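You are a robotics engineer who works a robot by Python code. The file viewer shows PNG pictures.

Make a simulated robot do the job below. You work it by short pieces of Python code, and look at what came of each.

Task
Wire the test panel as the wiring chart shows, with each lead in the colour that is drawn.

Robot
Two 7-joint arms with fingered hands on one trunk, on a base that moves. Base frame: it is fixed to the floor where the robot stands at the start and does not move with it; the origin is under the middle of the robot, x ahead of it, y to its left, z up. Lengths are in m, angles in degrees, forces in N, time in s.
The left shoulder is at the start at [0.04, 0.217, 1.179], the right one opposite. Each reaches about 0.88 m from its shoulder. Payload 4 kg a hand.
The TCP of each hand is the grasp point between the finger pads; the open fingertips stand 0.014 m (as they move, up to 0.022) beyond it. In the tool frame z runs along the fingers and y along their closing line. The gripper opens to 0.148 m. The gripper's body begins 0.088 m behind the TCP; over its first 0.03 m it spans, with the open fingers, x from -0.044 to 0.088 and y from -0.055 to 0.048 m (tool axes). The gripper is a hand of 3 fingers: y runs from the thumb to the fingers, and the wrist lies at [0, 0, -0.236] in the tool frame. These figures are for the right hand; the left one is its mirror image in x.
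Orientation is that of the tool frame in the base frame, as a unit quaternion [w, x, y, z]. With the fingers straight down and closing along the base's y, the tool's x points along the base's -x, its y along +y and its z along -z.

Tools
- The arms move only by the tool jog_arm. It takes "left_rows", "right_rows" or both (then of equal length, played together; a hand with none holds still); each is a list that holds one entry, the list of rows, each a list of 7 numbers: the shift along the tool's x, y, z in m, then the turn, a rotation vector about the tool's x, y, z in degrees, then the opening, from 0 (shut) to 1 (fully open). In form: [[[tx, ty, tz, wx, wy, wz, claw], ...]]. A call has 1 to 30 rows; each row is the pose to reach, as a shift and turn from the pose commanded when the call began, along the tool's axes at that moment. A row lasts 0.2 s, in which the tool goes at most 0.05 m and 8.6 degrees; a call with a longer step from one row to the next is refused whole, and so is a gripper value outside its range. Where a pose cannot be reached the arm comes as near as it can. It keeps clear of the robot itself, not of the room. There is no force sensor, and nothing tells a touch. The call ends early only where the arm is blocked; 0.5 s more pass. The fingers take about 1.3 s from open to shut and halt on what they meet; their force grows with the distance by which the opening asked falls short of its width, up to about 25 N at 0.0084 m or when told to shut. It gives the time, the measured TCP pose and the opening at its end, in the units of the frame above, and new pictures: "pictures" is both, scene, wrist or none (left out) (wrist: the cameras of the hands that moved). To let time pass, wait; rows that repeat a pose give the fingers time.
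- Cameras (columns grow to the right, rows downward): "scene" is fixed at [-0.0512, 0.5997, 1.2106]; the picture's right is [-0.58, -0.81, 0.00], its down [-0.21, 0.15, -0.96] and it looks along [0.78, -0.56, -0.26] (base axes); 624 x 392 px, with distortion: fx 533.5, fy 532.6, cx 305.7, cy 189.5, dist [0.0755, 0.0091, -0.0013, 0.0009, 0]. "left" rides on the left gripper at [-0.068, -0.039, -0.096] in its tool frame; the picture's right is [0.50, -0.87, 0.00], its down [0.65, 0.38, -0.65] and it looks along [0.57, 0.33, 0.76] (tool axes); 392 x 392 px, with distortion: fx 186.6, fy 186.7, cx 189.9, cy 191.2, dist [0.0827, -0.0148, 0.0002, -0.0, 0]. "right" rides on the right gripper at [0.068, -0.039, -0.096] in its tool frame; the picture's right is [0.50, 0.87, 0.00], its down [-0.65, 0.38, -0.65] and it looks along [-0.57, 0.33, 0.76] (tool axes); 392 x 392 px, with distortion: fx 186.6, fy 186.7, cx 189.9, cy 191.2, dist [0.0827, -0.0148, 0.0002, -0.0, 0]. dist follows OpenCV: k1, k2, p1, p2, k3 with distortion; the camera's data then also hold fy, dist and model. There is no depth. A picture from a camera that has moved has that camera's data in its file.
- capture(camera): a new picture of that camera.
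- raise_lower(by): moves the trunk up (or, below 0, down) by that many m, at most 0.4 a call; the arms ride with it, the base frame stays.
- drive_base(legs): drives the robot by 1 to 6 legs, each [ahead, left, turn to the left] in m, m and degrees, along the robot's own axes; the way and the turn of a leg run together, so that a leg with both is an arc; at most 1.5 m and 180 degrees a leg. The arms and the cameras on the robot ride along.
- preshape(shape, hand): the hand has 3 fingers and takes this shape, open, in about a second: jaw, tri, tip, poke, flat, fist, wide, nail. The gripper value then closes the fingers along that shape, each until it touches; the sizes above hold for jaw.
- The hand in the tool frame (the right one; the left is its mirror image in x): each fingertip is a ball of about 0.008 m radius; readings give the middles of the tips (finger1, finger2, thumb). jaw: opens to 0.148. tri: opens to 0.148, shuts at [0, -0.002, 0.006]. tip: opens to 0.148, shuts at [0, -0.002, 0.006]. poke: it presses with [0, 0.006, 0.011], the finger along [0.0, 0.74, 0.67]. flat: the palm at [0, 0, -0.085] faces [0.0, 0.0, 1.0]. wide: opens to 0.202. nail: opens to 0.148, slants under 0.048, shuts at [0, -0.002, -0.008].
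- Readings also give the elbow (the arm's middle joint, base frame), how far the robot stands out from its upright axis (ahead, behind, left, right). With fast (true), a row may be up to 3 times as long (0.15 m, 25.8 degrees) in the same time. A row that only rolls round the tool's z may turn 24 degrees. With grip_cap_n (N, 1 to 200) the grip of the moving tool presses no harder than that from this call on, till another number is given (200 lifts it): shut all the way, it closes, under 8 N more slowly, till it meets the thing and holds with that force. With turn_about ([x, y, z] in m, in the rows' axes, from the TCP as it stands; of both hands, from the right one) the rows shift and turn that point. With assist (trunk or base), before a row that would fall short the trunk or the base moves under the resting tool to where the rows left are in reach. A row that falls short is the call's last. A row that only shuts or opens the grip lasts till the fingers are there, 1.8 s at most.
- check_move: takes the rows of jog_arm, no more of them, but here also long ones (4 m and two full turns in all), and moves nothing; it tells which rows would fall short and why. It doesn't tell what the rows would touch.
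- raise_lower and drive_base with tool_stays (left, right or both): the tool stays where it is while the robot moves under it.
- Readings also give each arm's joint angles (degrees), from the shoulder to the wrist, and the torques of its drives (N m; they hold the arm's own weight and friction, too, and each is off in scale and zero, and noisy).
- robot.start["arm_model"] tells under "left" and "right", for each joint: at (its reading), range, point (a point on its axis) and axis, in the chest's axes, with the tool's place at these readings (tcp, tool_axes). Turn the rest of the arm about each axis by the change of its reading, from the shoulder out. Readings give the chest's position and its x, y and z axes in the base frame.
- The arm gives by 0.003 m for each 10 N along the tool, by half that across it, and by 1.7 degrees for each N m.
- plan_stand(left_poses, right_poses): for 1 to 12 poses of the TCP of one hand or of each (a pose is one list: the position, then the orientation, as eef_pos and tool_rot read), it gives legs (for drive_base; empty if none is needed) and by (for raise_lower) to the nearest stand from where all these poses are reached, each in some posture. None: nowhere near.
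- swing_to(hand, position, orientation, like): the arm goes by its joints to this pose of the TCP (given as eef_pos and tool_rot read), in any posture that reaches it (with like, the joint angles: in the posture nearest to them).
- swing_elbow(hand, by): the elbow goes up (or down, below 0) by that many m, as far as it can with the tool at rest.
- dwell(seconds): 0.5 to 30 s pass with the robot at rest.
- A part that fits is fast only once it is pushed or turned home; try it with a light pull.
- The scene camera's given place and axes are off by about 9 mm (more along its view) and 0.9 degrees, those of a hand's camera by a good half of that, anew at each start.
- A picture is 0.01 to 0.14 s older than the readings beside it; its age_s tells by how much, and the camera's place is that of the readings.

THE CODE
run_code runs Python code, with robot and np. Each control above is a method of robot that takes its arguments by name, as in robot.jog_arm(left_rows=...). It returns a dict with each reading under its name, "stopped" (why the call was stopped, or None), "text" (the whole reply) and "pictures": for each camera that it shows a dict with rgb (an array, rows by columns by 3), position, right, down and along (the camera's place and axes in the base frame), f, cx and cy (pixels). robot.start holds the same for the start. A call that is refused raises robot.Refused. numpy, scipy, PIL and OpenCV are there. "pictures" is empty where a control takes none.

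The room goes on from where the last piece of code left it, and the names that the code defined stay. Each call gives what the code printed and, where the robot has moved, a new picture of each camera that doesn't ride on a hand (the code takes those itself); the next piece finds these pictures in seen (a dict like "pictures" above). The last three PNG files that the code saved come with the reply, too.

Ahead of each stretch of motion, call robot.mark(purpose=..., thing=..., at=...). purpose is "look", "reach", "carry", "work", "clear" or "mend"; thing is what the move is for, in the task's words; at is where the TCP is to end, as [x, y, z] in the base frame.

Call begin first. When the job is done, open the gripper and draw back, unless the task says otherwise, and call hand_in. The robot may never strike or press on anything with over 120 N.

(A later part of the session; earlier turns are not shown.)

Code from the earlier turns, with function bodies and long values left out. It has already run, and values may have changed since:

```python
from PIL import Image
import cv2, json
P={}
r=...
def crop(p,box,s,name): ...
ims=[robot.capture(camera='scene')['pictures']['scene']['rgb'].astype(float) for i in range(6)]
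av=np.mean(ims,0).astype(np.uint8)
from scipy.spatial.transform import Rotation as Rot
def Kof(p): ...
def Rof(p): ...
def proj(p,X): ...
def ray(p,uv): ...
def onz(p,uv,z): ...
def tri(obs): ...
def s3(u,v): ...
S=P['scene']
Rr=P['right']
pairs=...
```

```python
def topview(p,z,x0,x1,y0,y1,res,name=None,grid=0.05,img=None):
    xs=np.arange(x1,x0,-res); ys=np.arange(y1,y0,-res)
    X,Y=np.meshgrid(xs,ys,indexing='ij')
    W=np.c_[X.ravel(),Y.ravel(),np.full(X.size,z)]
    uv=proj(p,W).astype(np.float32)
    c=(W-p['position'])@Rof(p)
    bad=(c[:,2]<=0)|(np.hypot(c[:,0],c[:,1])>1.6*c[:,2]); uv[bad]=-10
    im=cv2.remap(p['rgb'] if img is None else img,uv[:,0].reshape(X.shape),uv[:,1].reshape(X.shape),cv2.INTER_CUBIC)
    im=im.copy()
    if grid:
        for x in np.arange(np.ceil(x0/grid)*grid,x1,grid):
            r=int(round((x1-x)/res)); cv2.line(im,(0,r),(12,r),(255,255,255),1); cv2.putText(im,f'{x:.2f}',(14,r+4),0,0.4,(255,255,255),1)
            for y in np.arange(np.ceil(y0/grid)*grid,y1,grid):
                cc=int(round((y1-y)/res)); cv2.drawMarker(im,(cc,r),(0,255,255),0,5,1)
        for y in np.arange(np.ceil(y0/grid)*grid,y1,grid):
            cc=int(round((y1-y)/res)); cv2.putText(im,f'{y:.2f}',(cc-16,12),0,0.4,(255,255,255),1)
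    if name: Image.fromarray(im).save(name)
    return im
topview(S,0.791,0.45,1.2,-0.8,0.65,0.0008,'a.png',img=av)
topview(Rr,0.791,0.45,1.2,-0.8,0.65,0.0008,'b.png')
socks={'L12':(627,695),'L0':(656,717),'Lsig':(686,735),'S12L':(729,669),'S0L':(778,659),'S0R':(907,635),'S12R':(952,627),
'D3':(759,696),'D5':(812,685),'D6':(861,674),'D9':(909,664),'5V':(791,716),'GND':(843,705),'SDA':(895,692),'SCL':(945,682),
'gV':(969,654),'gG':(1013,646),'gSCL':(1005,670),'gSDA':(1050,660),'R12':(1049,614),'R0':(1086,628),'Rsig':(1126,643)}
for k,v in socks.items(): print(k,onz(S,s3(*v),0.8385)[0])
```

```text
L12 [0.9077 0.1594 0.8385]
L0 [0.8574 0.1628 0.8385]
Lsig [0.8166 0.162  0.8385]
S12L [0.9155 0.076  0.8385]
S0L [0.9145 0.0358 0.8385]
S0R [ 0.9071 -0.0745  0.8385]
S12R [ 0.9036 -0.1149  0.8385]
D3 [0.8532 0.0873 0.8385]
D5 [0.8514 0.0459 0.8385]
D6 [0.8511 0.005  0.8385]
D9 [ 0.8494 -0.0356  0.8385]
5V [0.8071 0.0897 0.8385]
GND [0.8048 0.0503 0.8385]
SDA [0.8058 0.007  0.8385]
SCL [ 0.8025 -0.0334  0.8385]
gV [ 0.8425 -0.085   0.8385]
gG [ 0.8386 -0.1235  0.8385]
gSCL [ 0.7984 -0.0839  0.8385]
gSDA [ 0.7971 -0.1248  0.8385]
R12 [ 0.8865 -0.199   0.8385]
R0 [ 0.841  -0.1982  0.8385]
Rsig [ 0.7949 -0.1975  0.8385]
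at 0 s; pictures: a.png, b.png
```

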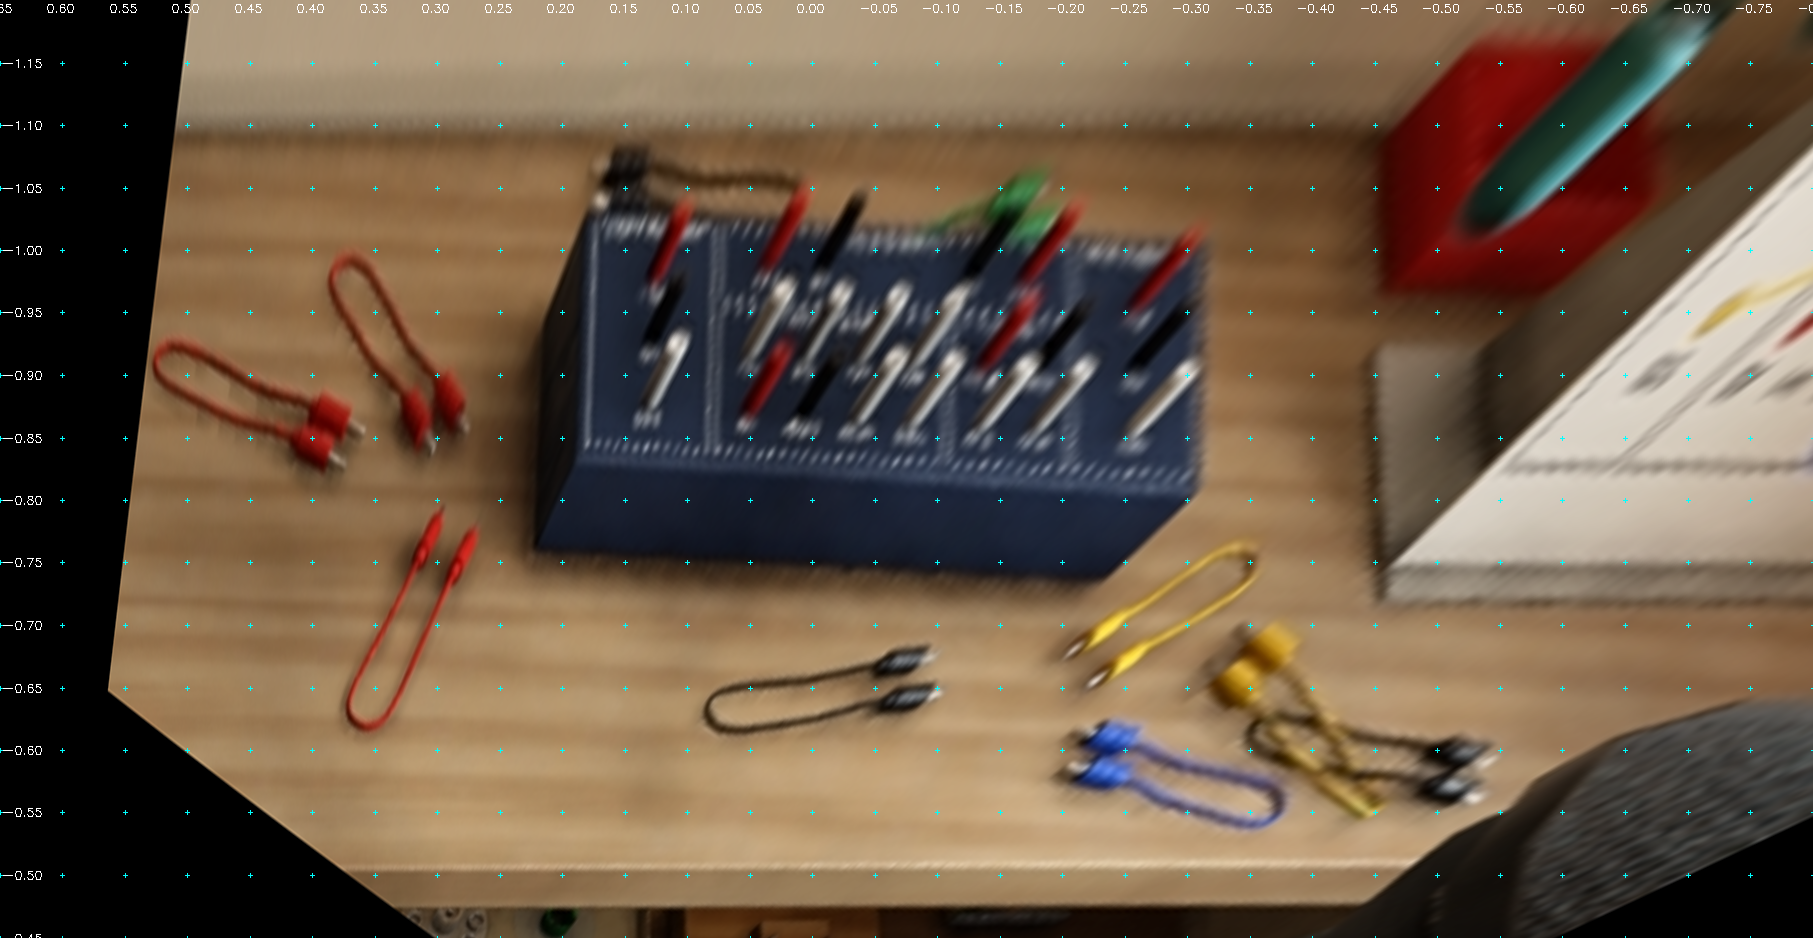

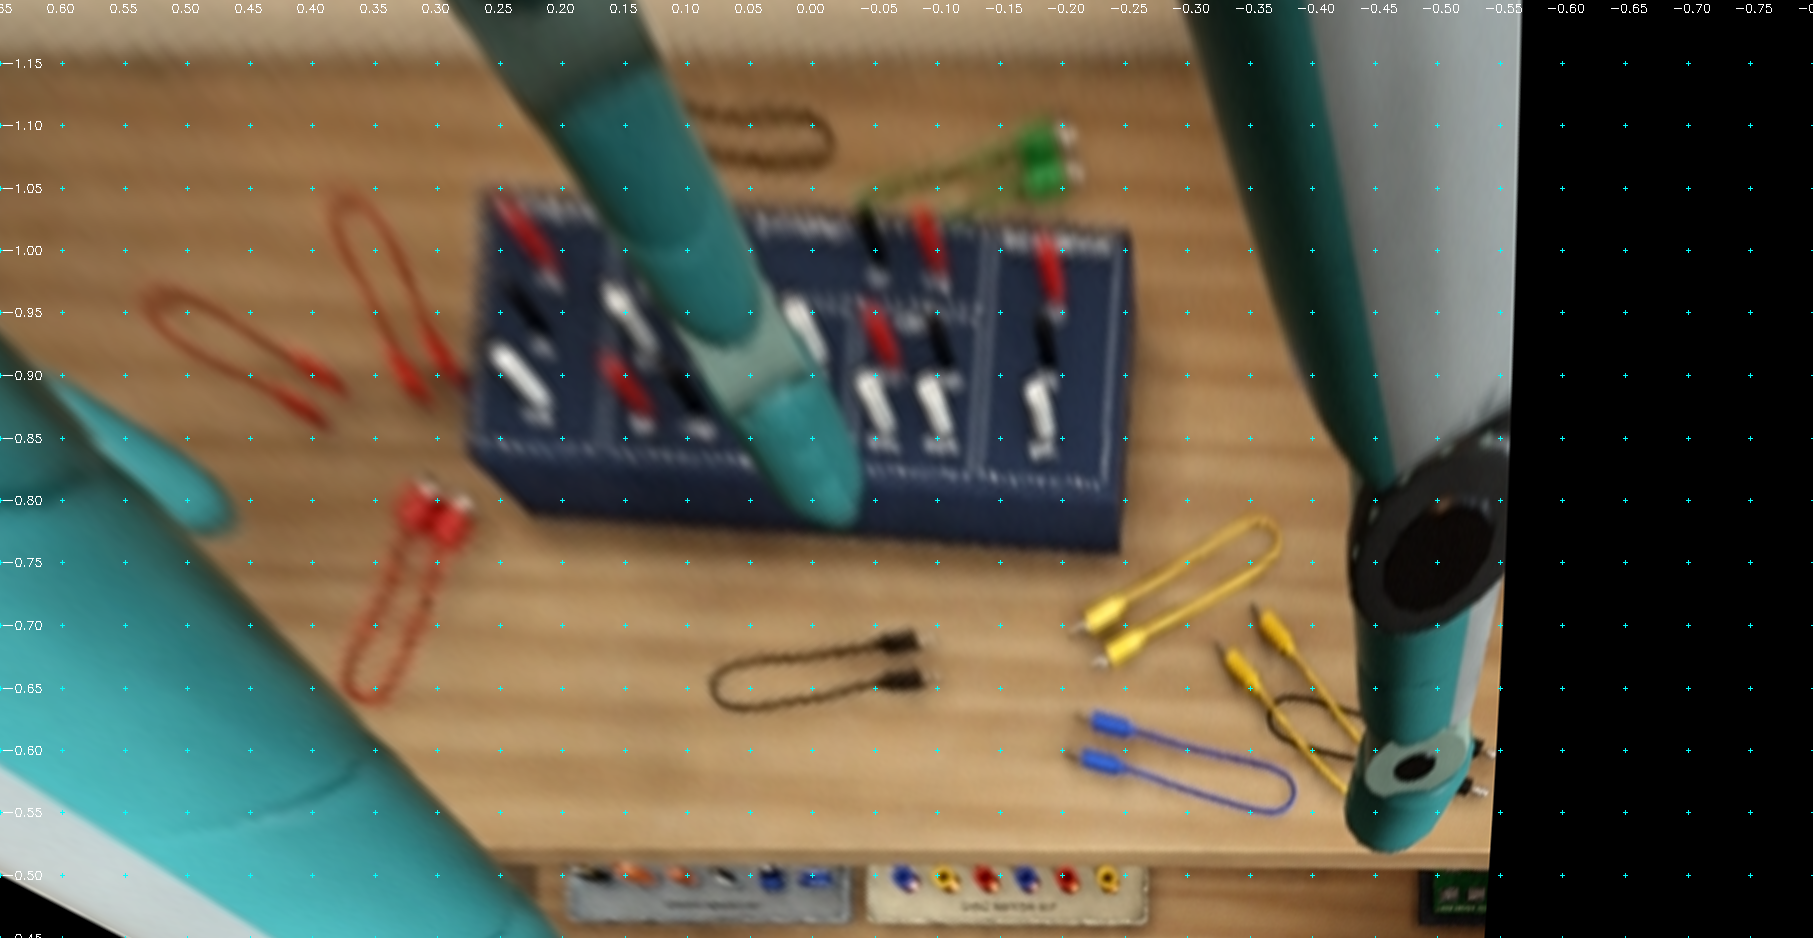

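```python
import time
AM=robot.start['arm_model']
def rotm(a,t):
    K=np.array([[0,-a[2],a[1]],[a[2],0,-a[0]],[-a[1],a[0],0]])
    return np.eye(3)+np.sin(t)*K+(1-np.cos(t))*K@K
MOD={}
for h in ['left','right']:
    m=AM[h]; ax=np.array(m['axis']); ax/=np.linalg.norm(ax,axis=1)[:,None]
    R0=np.array(m['tool_axes']).T; u,s,vt=np.linalg.svd(R0)
    MOD[h]=dict(at=np.array(m['at']),ax=ax,pt=np.array(m['point']),tcp=np.array(m['tcp']),R0=u@vt,rg=np.array(m['range']))
def fk(h,q,full=False):
    m=MOD[h]; R=np.eye(3); t=np.zeros(3); pts=[];axs=[]
    for i in range(7):
        pts.append(R@m['pt'][i]+t); axs.append(R@m['ax'][i])
        Ri=rotm(m['ax'][i],np.radians(q[i]-m['at'][i])); ti=m['pt'][i]-Ri@m['pt'][i]
        t=R@ti+t; R=R@Ri
    p=R@m['tcp']+t
    return (p,R@m['R0'],np.array(pts),np.array(axs)) if full else (p,R@m['R0'])
def ik(h,p,R,q0,chest=(np.array([0.195,0,1.178]),np.eye(3)),it=60,marg=4,mid=0.0):
    cp,cR=chest; p=cR.T@(np.array(p)-cp); R=cR.T@R
    q=np.array(q0,float); rg=MOD[h]['rg']; lo=rg[:,0]+marg; hi=rg[:,1]-marg
    for k in range(it):
        pp,RR,pts,axs=fk(h,q,True)
        e=np.r_[p-pp,0.25*Rot.from_matrix(R@RR.T).as_rotvec()]
        if np.linalg.norm(e)<2e-4 and (mid==0 or k>15): break
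        J=np.r_[np.cross(axs,pp-pts).T,0.25*axs.T]
        Ji=J.T@np.linalg.inv(J@J.T+2e-4*np.eye(6))
        dq=np.degrees(Ji@e)
        if mid and k<it-10:
            c=(q-rg.mean(1))/((rg[:,1]-rg[:,0])/2); dq+=(np.eye(7)-Ji@J)@(-mid*c**3)
        n=np.abs(dq).max()
        if n>20: dq*=20/n
        q=np.clip(q+dq,lo,hi)
    pp,RR=fk(h,q)
    return q,np.linalg.norm(p-pp),np.degrees(Rot.from_matrix(R@RR.T).magnitude())
def q2R(q): return Rot.from_quat([q[1],q[2],q[3],q[0]]).as_matrix()
def R2q(R):
    x,y,z,w=Rot.from_matrix(R).as_quat(); return [float(w),float(x),float(y),float(z)]
for h in ['left','right']:
    p,R,pts,axs=fk(h,MOD[h]['at'],True); print(h,p,np.linalg.norm(pts[3]-pts[1]),np.linalg.norm(pts[5]-pts[3]))
    print(fk(h,[0,0,0,2,0,0,0],True))
# shelf edges seen from right camera
for nm,uvs in {'top':[(0,180),(470,430),(900,650)],'sh1':[(0,25),(420,283),(930,610)],'sh2':[(130,0),(470,230),(880,480)],'sh3':[(230,0),(450,165)]}.items():
    d=ray(Rr,[s3(*u) for u in uvs]); print(nm,d[:,0]/-d[:,2])
print('base rim',onz(Rr,[s3(680,0),s3(700,110),s3(745,190)],0.2))
d=ray(S,[s3(1440,1176),s3(1660,1090),s3(600,1150),s3(1200,920)]); print(d[:,0]/-d[:,2])
crop(Rr,(0,0,392,230),4,'a.png'); crop(av,(230,270,624,392),4,'b.png')
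```

```text
left [ 0.4686  0.0735 -0.1216] 0.366454744818511 0.2794692648575152
(array([ 0.0566,  0.2169, -0.8787]), array([[ 0.    ,  0.9992,  0.0394],
       [ 1.    ,  0.    , -0.0009],
       [-0.0009,  0.0394, -0.9992]]), array([[ 0.0348,  0.1475,  0.0008],
       [ 0.0349,  0.2177,  0.0007],
       [ 0.0353,  0.2176, -0.1088],
       [ 0.0664,  0.2174, -0.3644],
       [ 0.0398,  0.2173, -0.4544],
       [ 0.0473,  0.2171, -0.6432],
       [ 0.0494,  0.217 , -0.6981]]), array([[ 0.    , -1.    ,  0.0009],
       [ 1.    ,  0.    ,  0.0043],
       [-0.0044,  0.0009,  1.    ],
       [ 0.    , -1.    ,  0.0009],
       [-0.0393,  0.0009,  0.9992],
       [-0.0196, -0.8655,  0.5006],
       [-0.0394,  0.0009,  0.9992]]))
right [ 0.3615 -0.2573 -0.0893] 0.3664942155068754 0.2793411355314502
(array([ 0.0567, -0.2162, -0.8782]), array([[-0.0001,  0.9992,  0.0393],
       [ 1.    ,  0.0001, -0.0008],
       [-0.0008,  0.0393, -0.9992]]), array([[ 0.0348, -0.1453,  0.0011],
       [ 0.0348, -0.2154,  0.0012],
       [ 0.0353, -0.2155, -0.1085],
       [ 0.0665, -0.2158, -0.364 ],
       [ 0.04  , -0.2159, -0.4539],
       [ 0.0475, -0.216 , -0.6426],
       [ 0.0496, -0.2161, -0.6976]]), array([[ 0.    , -1.    ,  0.0009],
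       [-1.    , -0.    , -0.0044],
       [ 0.0044, -0.001 , -1.    ],
       [ 0.0001, -1.    ,  0.0009],
       [ 0.0393, -0.0008, -0.9992],
       [ 0.0198, -0.8663, -0.4991],
       [ 0.0393, -0.0008, -0.9992]]))
top [0.5149 0.526  0.543 ]
sh1 [0.33   0.3336 0.4095]
sh2 [0.2244 0.227  0.2164]
sh3 [0.1621 0.1705]
base rim [[ 0.1913 -0.2123  0.2   ]
 [ 0.254  -0.1299  0.2   ]
 [ 0.2882 -0.0204  0.2   ]]
[0.8327 0.795  1.3478 1.3429]
at 0 s; pictures: a.png, b.png
```

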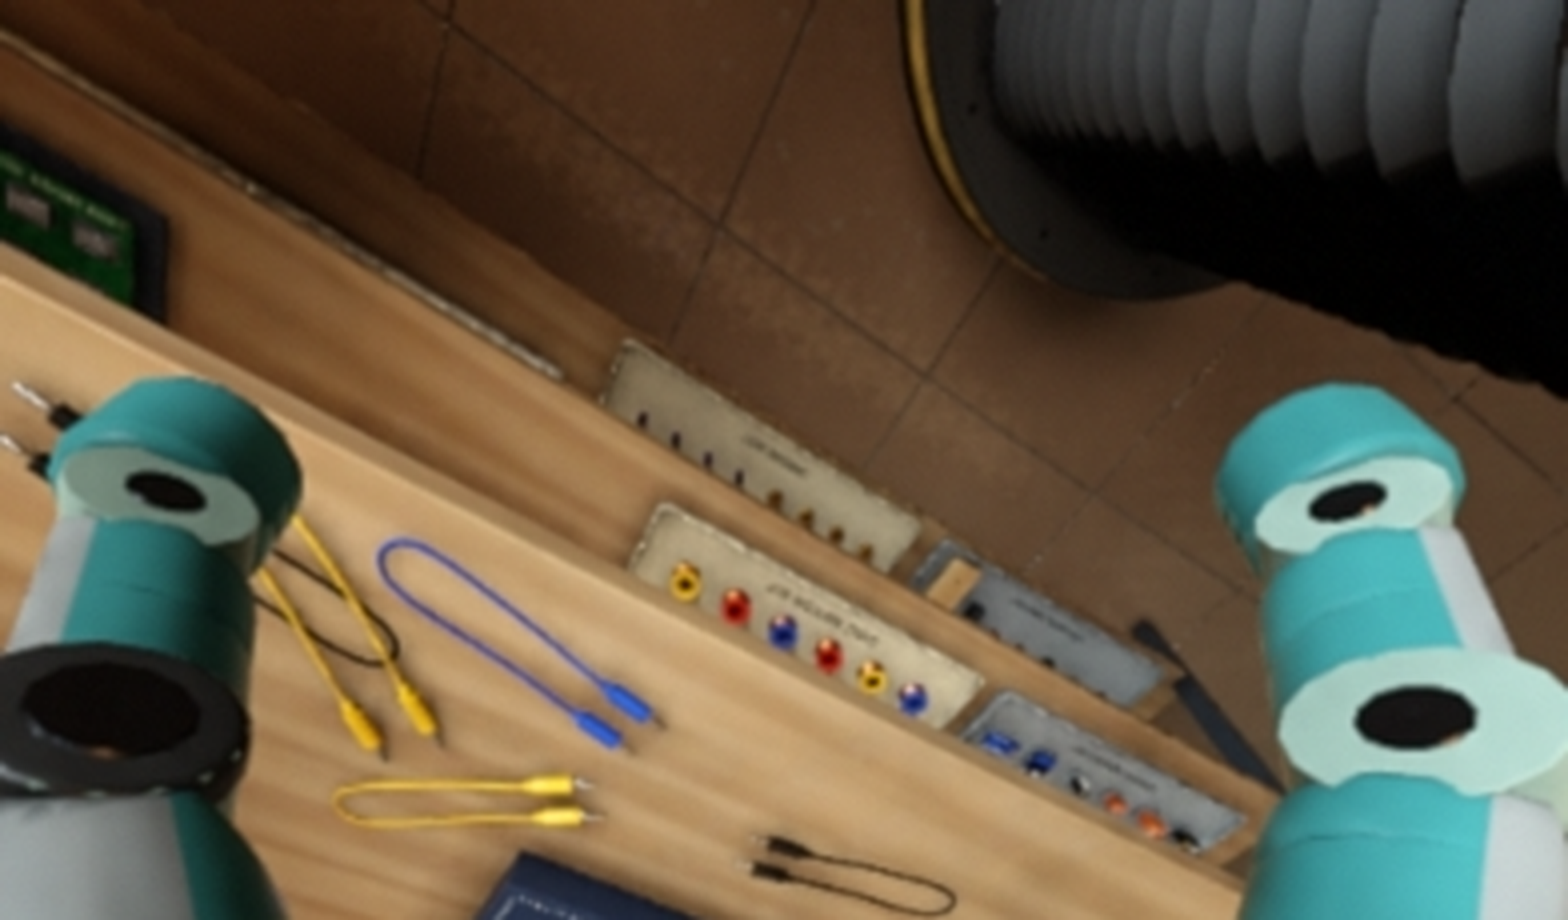

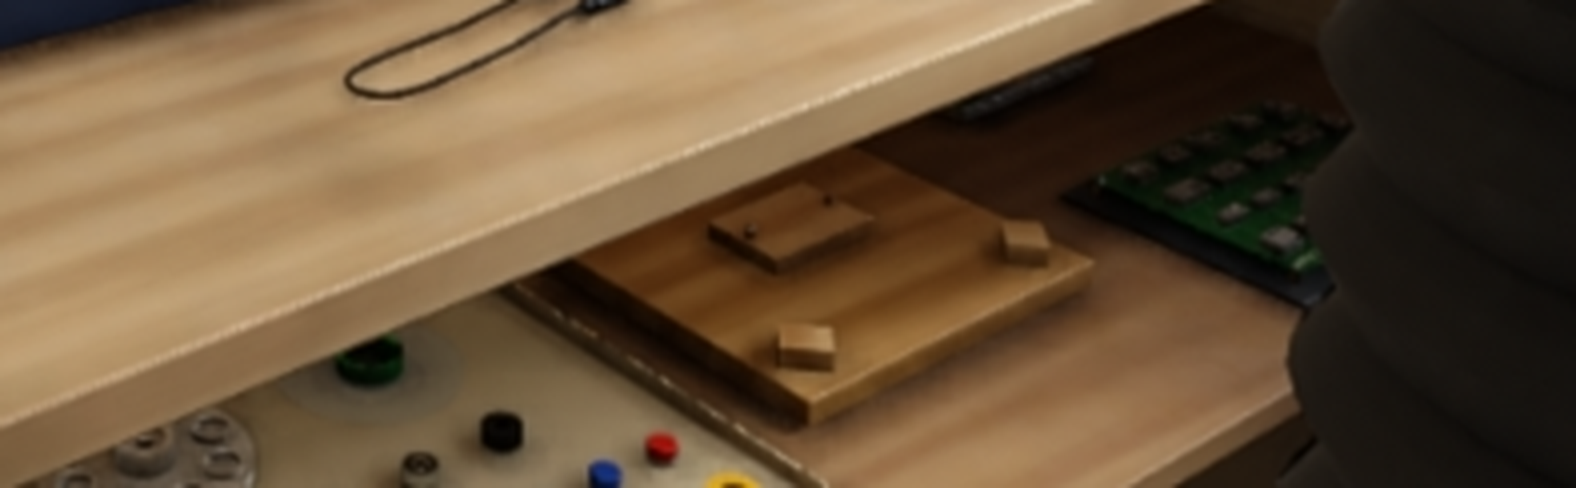

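```python
LOG=[]   # all stored pictures with the readings of the time
STATE=dict(robot.start)
def upd(r):
    for k,v in r.items():
        if k not in('pictures','text'): STATE[k]=v
    return r
def snap(c,n=1,tag=''):
    ps=[robot.capture(camera=c)['pictures'][c] for i in range(n)]
    p=dict(ps[-1]); p['rgb']=np.clip(np.mean([x['rgb'].astype(float) for x in ps],0)+.5,0,255).astype(np.uint8)
    p['cam']=c; p['tag']=tag; p['state']={k:v for k,v in STATE.items() if k not in('pictures','text','arm_model')}
    p['id']=len(LOG); LOG.append(p); return p
def show(p,name,s=3,box=None):
    im=Image.fromarray(p['rgb'])
    if box: im=im.crop(box)
    im.resize((im.width*s,im.height*s),Image.BICUBIC).save(name)
for c in ['scene','left','right']: snap(c,4,'start')
robot.mark(purpose='reach',thing='test panel and leads',at=[0.698,0.072,1.052])
r=upd(robot.drive_base(legs=[[0.22,0,0]])); print(r['text'])
r=upd(robot.preshape(shape='tip',hand='left'))
r=upd(robot.preshape(shape='tip',hand='right')); print(r['text'])
for c in ['left','right']: show(snap(c,4,'driven'),c+'.png')
snap('scene',4,'driven');
```

```text
t: 2.4
left_eef_pos: [0.6987, 0.0702, 1.0521]
left_tool_rot: [-0.003, 0.0, 1.0, 0.001]
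left_finger_gap: 0.1482
left_shape: jaw
left_fingertips: [[-0.0708, 0.0412, 0.0064], [0.0715, 0.0416, 0.0059], [0.0002, -0.0815, 0.0061]]
left_joint angles: [105.9, 23.3, -92.3, 98.6, -111.7, 112.1, -51.2]
left_joint torques: [19.71, 0.42, 5.57, -1.32, 0.03, 0.12, 0.07]
left_elbow: [0.5957, 0.3327, 1.2717]
right_eef_pos: [0.5929, -0.26, 1.0837]
right_tool_rot: [-0.002, 0.001, 1.0, 0.001]
right_finger_gap: 0.1479
right_shape: jaw
right_fingertips: [[0.0709, 0.0405, 0.0061], [-0.0703, 0.0406, 0.0063], [0.0003, -0.082, 0.0058]]
right_joint angles: [97.9, 55.0, -69.3, 125.0, -124.1, 140.3, 110.0]
right_joint torques: [15.9, -1.91, 6.2, -0.96, 0.16, 0.15, 0.26]
right_elbow: [0.4896, -0.4988, 1.2223]
trunk travel left (down, up): [-0.35, 0.156]
robot x, y, heading: [0.2208, -0.0007, -0.2]
stands out: [0.574, 0.276, 0.392, 0.572]
chest position: [0.2266, -0.0011, 1.1783]
chest axes: [[1.0, -0.001, -0.0054], [0.001, 1.0, 0.001], [0.0054, -0.001, 1.0]]
t: 4.2
left_eef_pos: [0.6966, 0.0714, 1.0521]
left_tool_rot: [-0.002, 0.0, 1.0, 0.001]
left_finger_gap: 0.1482
left_shape: tip
left_fingertips: [[-0.0708, 0.0412, 0.0064], [0.0715, 0.0416, 0.0059], [0.0002, -0.0815, 0.0061]]
left_joint angles: [106.0, 23.3, -92.3, 98.7, -111.7, 112.1, -51.2]
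left_joint torques: [18.45, -0.11, 5.09, -1.42, 0.01, 0.12, -0.06]
left_elbow: [0.5957, 0.3327, 1.2717]
right_eef_pos: [0.5911, -0.2587, 1.0836]
right_tool_rot: [-0.001, 0.001, 1.0, 0.001]
right_finger_gap: 0.1479
right_shape: tip
right_fingertips: [[0.0709, 0.0405, 0.0061], [-0.0703, 0.0406, 0.0063], [0.0003, -0.082, 0.0058]]
right_joint angles: [97.8, 55.0, -69.2, 125.0, -124.1, 140.3, 110.0]
right_joint torques: [16.21, -2.01, 5.67, -1.55, -0.03, -0.01, 0.14]
right_elbow: [0.4896, -0.4988, 1.2223]
trunk travel left (down, up): [-0.35, 0.156]
robot x, y, heading: [0.2207, -0.0007, -0.2]
stands out: [0.572, 0.276, 0.393, 0.572]
chest position: [0.2257, -0.0009, 1.1782]
chest axes: [[1.0, -0.001, -0.0044], [0.001, 1.0, 0.0009], [0.0044, -0.0009, 1.0]]
at 4 s; pictures: scene, left.png, right.png
```

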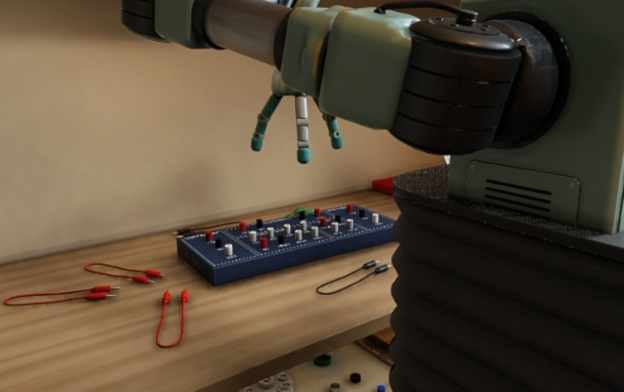

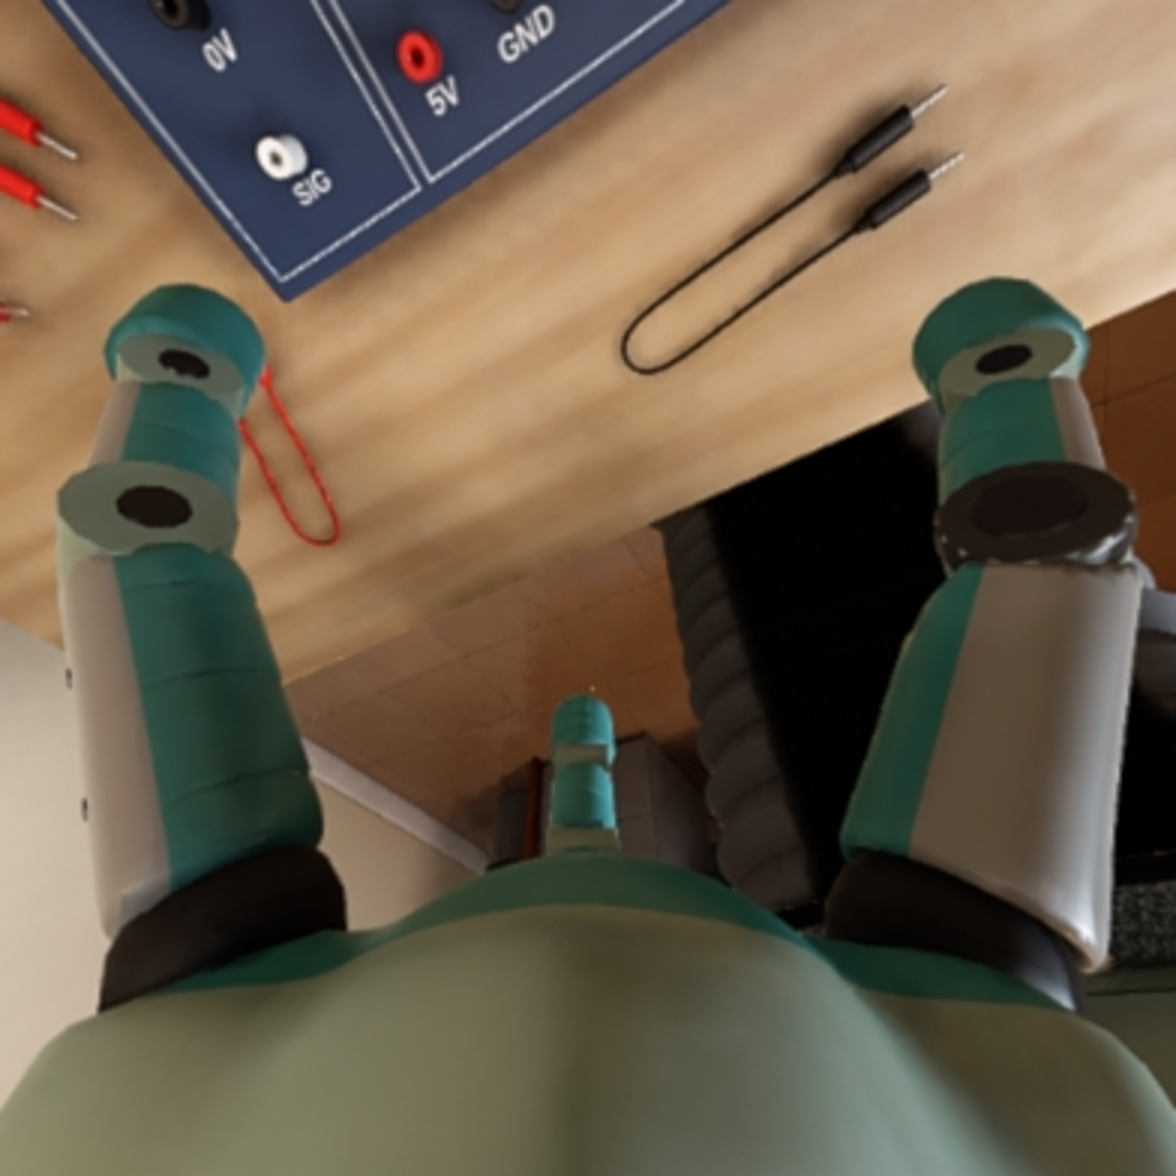

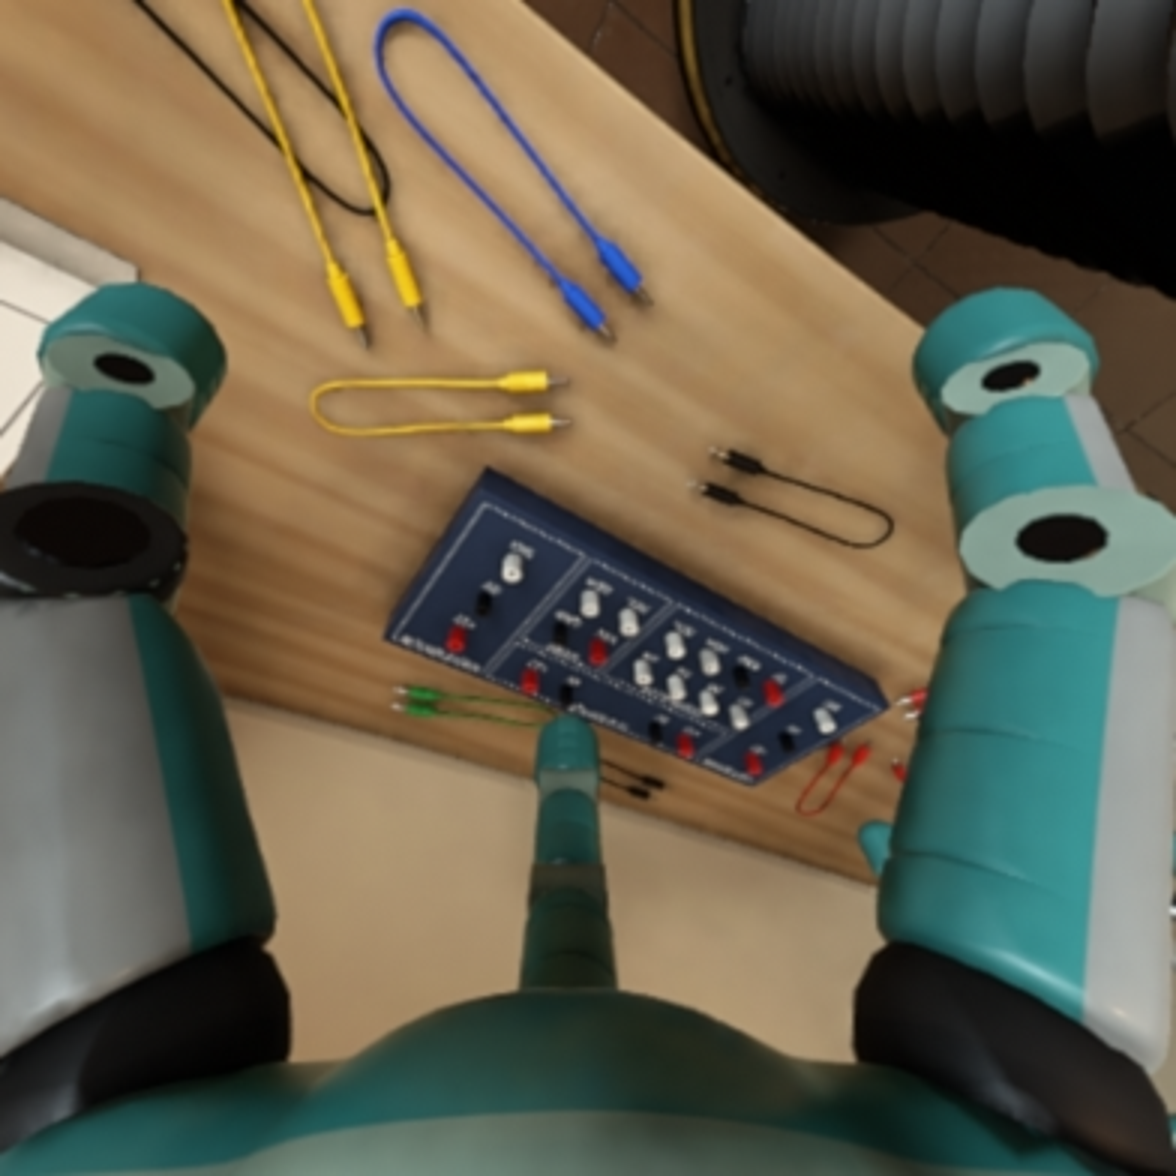

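```python
def tool_of(p):
    h=p['cam']; st=p['state']; return np.array(st[h+'_eef_pos']),q2R(st[h+'_tool_rot'])
for i in [1,2,3,4]:
    p=LOG[i]; h=p['cam']; t,R=tool_of(p)
    print(h,'mount',R.T@(p['position']-t)); print(R.T@Rof(p))
    tips=np.array(p['state'][h+'_fingertips'])@R.T+t
    print(proj(p,tips)*3)
print(type(STATE['left_eef_pos']),repr(STATE['left_tool_rot']),repr(LOG[3]['position']))
show(LOG[3],'a.png',8,(195,15,335,135))
show(LOG[4],'b.png',8,(120,145,305,275))
show(LOG[3],'c.png',8,(0,0,200,110))
```

```text
left mount [-0.0669 -0.0395 -0.0967]
[[ 0.4999  0.6549  0.5668]
 [-0.8661  0.3797  0.3251]
 [-0.0023 -0.6534  0.757 ]]
[[155.6849 348.2369]
 [565.6319 741.9103]
 [968.3683 349.6107]]
right mount [ 0.0688 -0.0389 -0.0971]
[[ 0.5023 -0.6538 -0.5659]
 [ 0.8647  0.3808  0.3276]
 [ 0.0013 -0.6539  0.7566]]
[[966.4197 354.3199]
 [566.7151 738.8087]
 [161.3451 351.3549]]
left mount [-0.068  -0.0392 -0.0957]
[[ 0.4998  0.6562  0.5653]
 [-0.8662  0.3785  0.3263]
 [ 0.0002 -0.6528  0.7576]]
[[162.0421 355.4052]
 [568.934  746.6694]
 [976.1783 357.1612]]
right mount [ 0.0686 -0.0404 -0.0972]
[[ 0.5016 -0.6549 -0.5653]
 [ 0.8651  0.3801  0.3273]
 [ 0.0005 -0.6532  0.7572]]
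[[972.4091 357.3813]
 [571.2102 740.1135]
 [171.6457 355.9009]]
<class 'list'> [-0.002, 0.0, 1.0, 0.001] array([0.765 , 0.032 , 1.1474])
at 4 s; pictures: a.png, b.png, c.png
```

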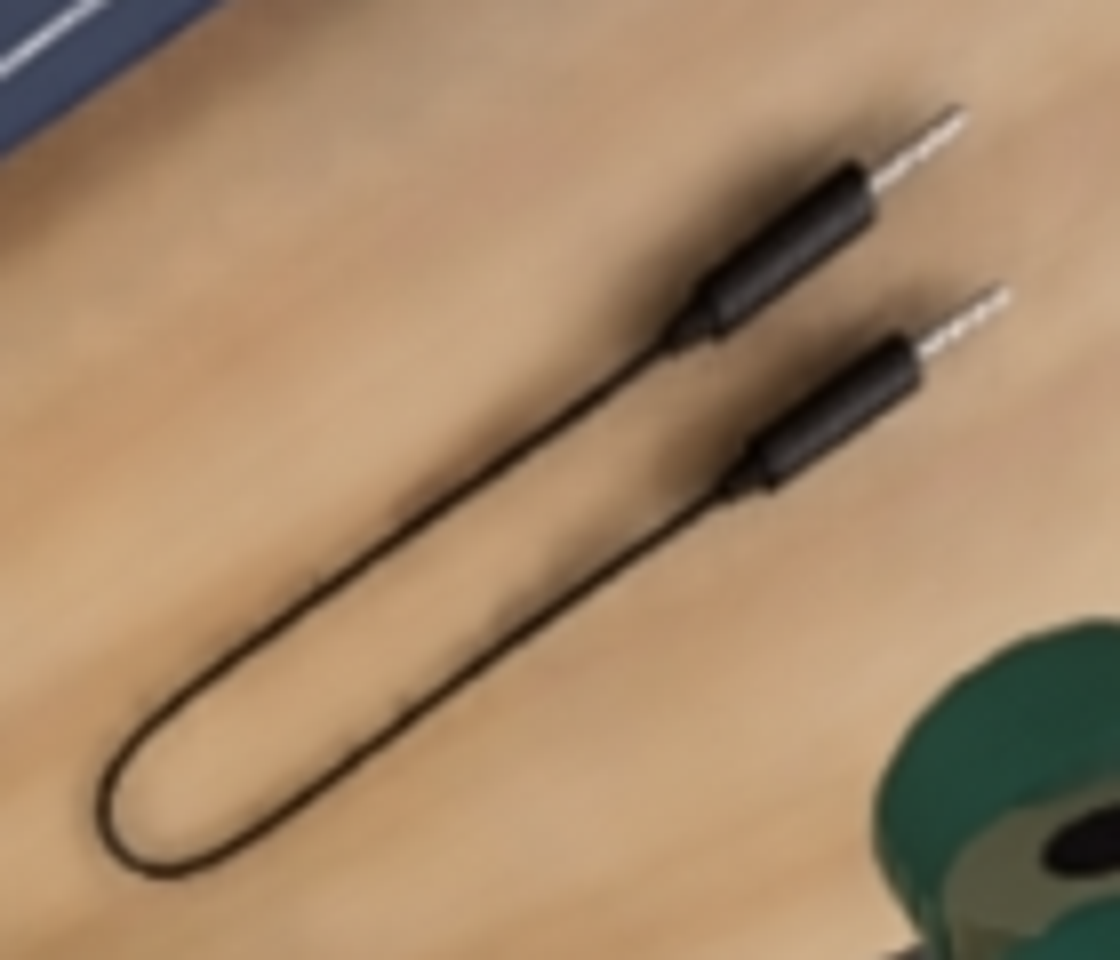

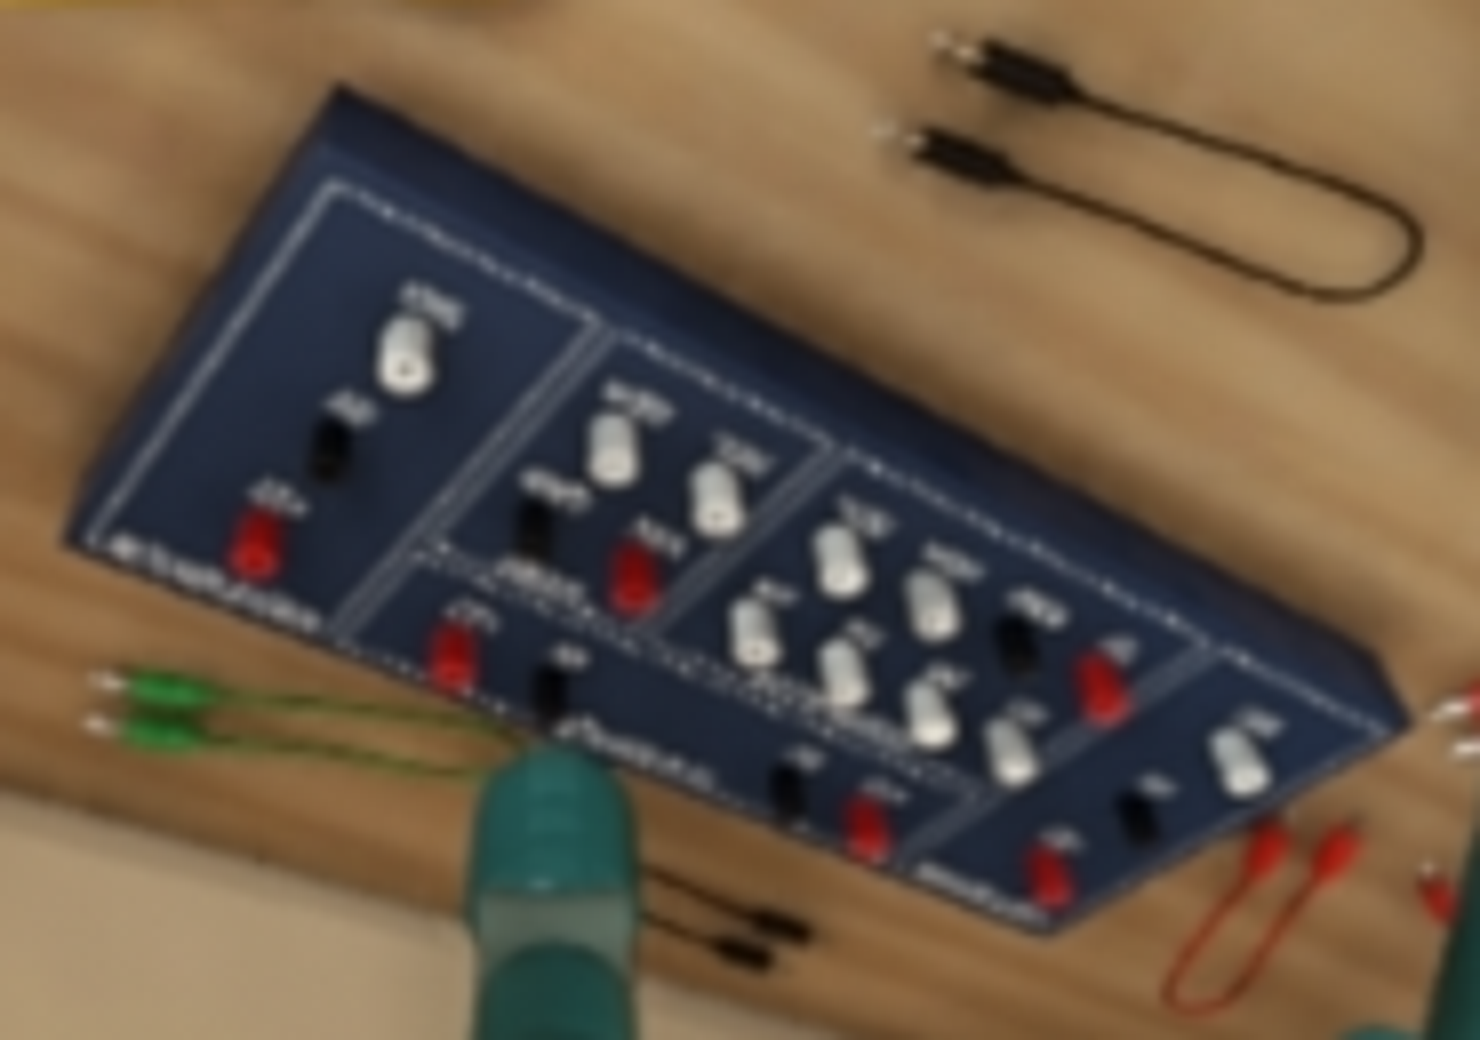

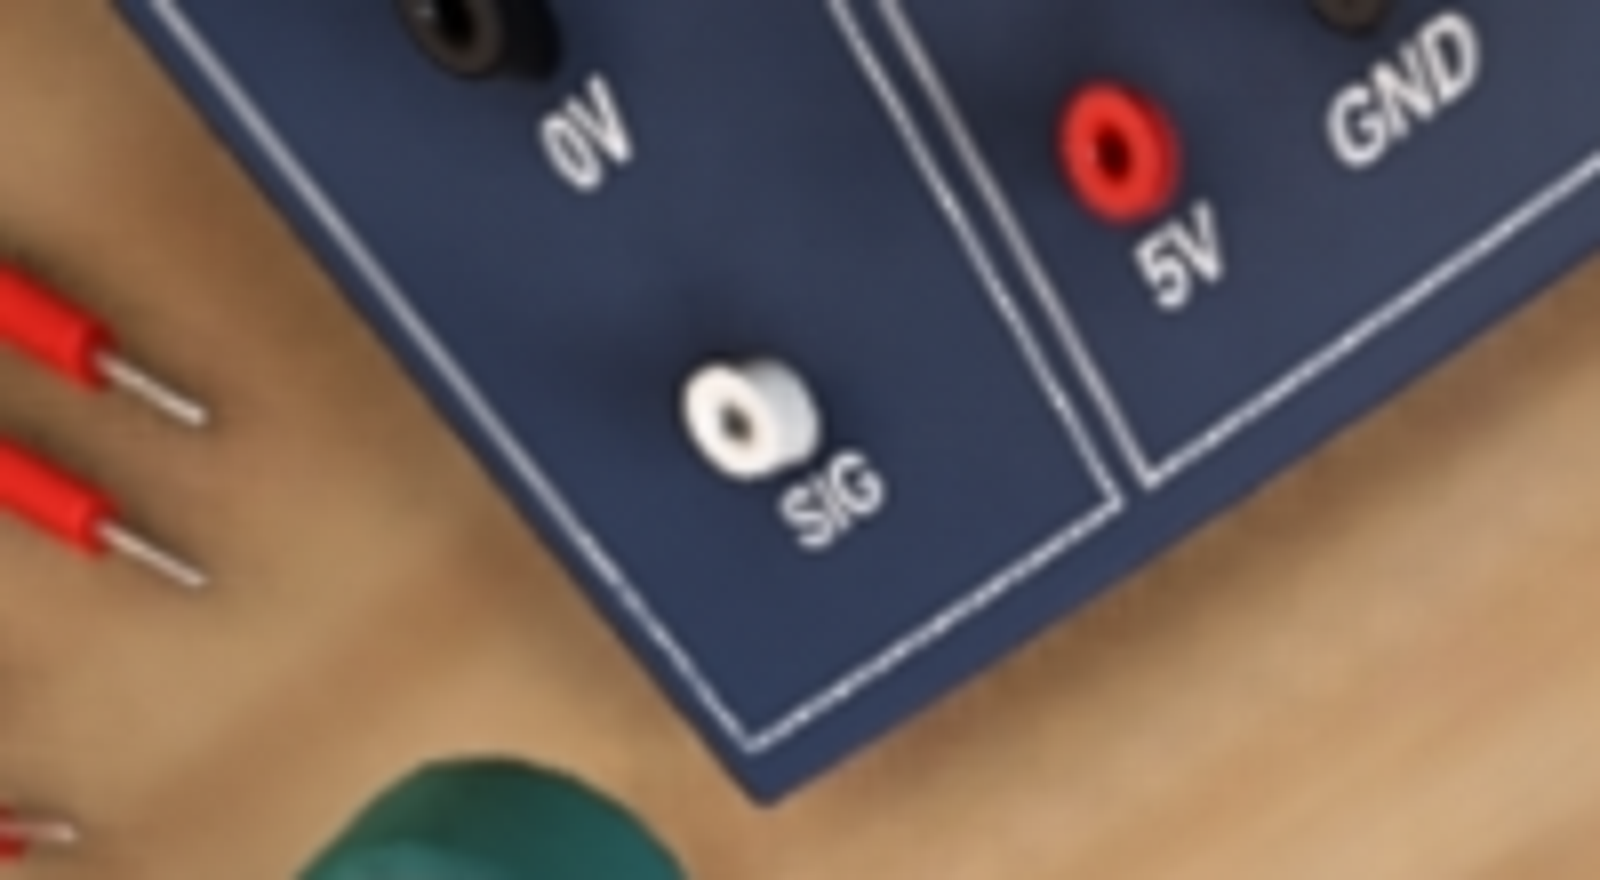

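```python
def cz(u,v,s,box=(0,0)): return np.array([(u+.5)/s-.5+box[0],(v+.5)/s-.5+box[1]])
L=LOG[3];R_=LOG[4]
print(R_['position'],LOG[2]['position'])
b=(195,15)
for z in [0.785,0.79,0.795]:
    pts=onz(L,[cz(*u,8,b) for u in [(962,112),(866,190),(708,320),(668,346),(853,162),(878,216),(1010,290),(912,358),(762,470),(722,494),(110,860)]],z)
    print(z,'pin',np.linalg.norm(pts[0]-pts[1]),np.linalg.norm(pts[6]-pts[7]),'body',np.linalg.norm(pts[1]-pts[2]),np.linalg.norm(pts[7]-pts[8]),'relief',np.linalg.norm(pts[2]-pts[3]),'dia',np.linalg.norm(pts[4]-pts[5]),'sep',np.linalg.norm(pts[1]-pts[7]),'U',np.linalg.norm(pts[10]-pts[3]))
    print(pts[[1,7]])
b2=(120,145)
print(tri([(L,cz(787,255,8,b)),(R_,cz(958,155,8,b2)),(Rr,s3(580,654))]))
print(tri([(L,cz(838,414,8,b)),(R_,cz(1015,72,8,b2)),(Rr,s3(591,635))]))
print('Lsig',tri([(L,cz(736,422,8)),(R_,cz(1245,778,8,b2))]),tri([(L,cz(736,422,8)),(S,s3(686,735))]))
print('5V',tri([(L,cz(1112,153,8)),(R_,cz(1107,707,8,b2))]),tri([(L,cz(1112,153,8)),(S,s3(791,716))]))
topview(R_,0.791,0.45,1.2,-0.65,0.45,0.0007,'a.png')
topview(L,0.791,0.45,1.0,-0.2,0.55,0.0007,'b.png')
```

```text
[ 0.5226 -0.2992  1.1809] [ 0.3034 -0.2989  1.1811]
0.785 pin 0.01558329391791992 0.016443207160047834 body 0.02784257964848473 0.027443149785612193 relief 0.007208890436122595 dia 0.010646459026422368 sep 0.03108382740164853 U 0.13861133635059653
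[[ 0.6646 -0.0991  0.785 ]
 [ 0.6338 -0.1033  0.785 ]]
0.79 pin 0.015368292622142858 0.016216341719097933 body 0.027458438097043163 0.0270645191318372 relief 0.007109430027235699 dia 0.010499570794821668 sep 0.03065496664831455 U 0.1366989282883642
[[ 0.6659 -0.0973  0.79  ]
 [ 0.6356 -0.1014  0.79  ]]
0.795 pin 0.015153291326365831 0.01598947627814804 body 0.02707429654560161 0.02668588847806221 relief 0.007009969618348787 dia 0.010352682563220883 sep 0.030226105894980457 U 0.1347865202261319
[[ 0.6673 -0.0955  0.795 ]
 [ 0.6374 -0.0996  0.795 ]]
(array([ 0.6694, -0.0781,  0.8075]), [array([-0.3, -0.3]), array([ 0.9, -0.1]), array([-0.6, -0. ])])
(array([ 0.6405, -0.0824,  0.8073]), [array([-0.3, -0.3]), array([ 0.9, -0.3]), array([-0.5,  0.1])])
Lsig (array([0.8003, 0.1452, 0.8644]), [array([-0.4, -2.9]), array([ 1. , -0.1])]) (array([0.8046, 0.1621, 0.8401]), [array([-5.1, -0.5]), array([2.9, 1.1])])
5V (array([0.7958, 0.0783, 0.862 ]), [array([-0.2, -3.9]), array([ 1.1, -0.2])]) (array([0.7989, 0.0884, 0.8397]), [array([-4.8, -0.7]), array([2.7, 0.5])])
at 4 s; pictures: a.png, b.png
```

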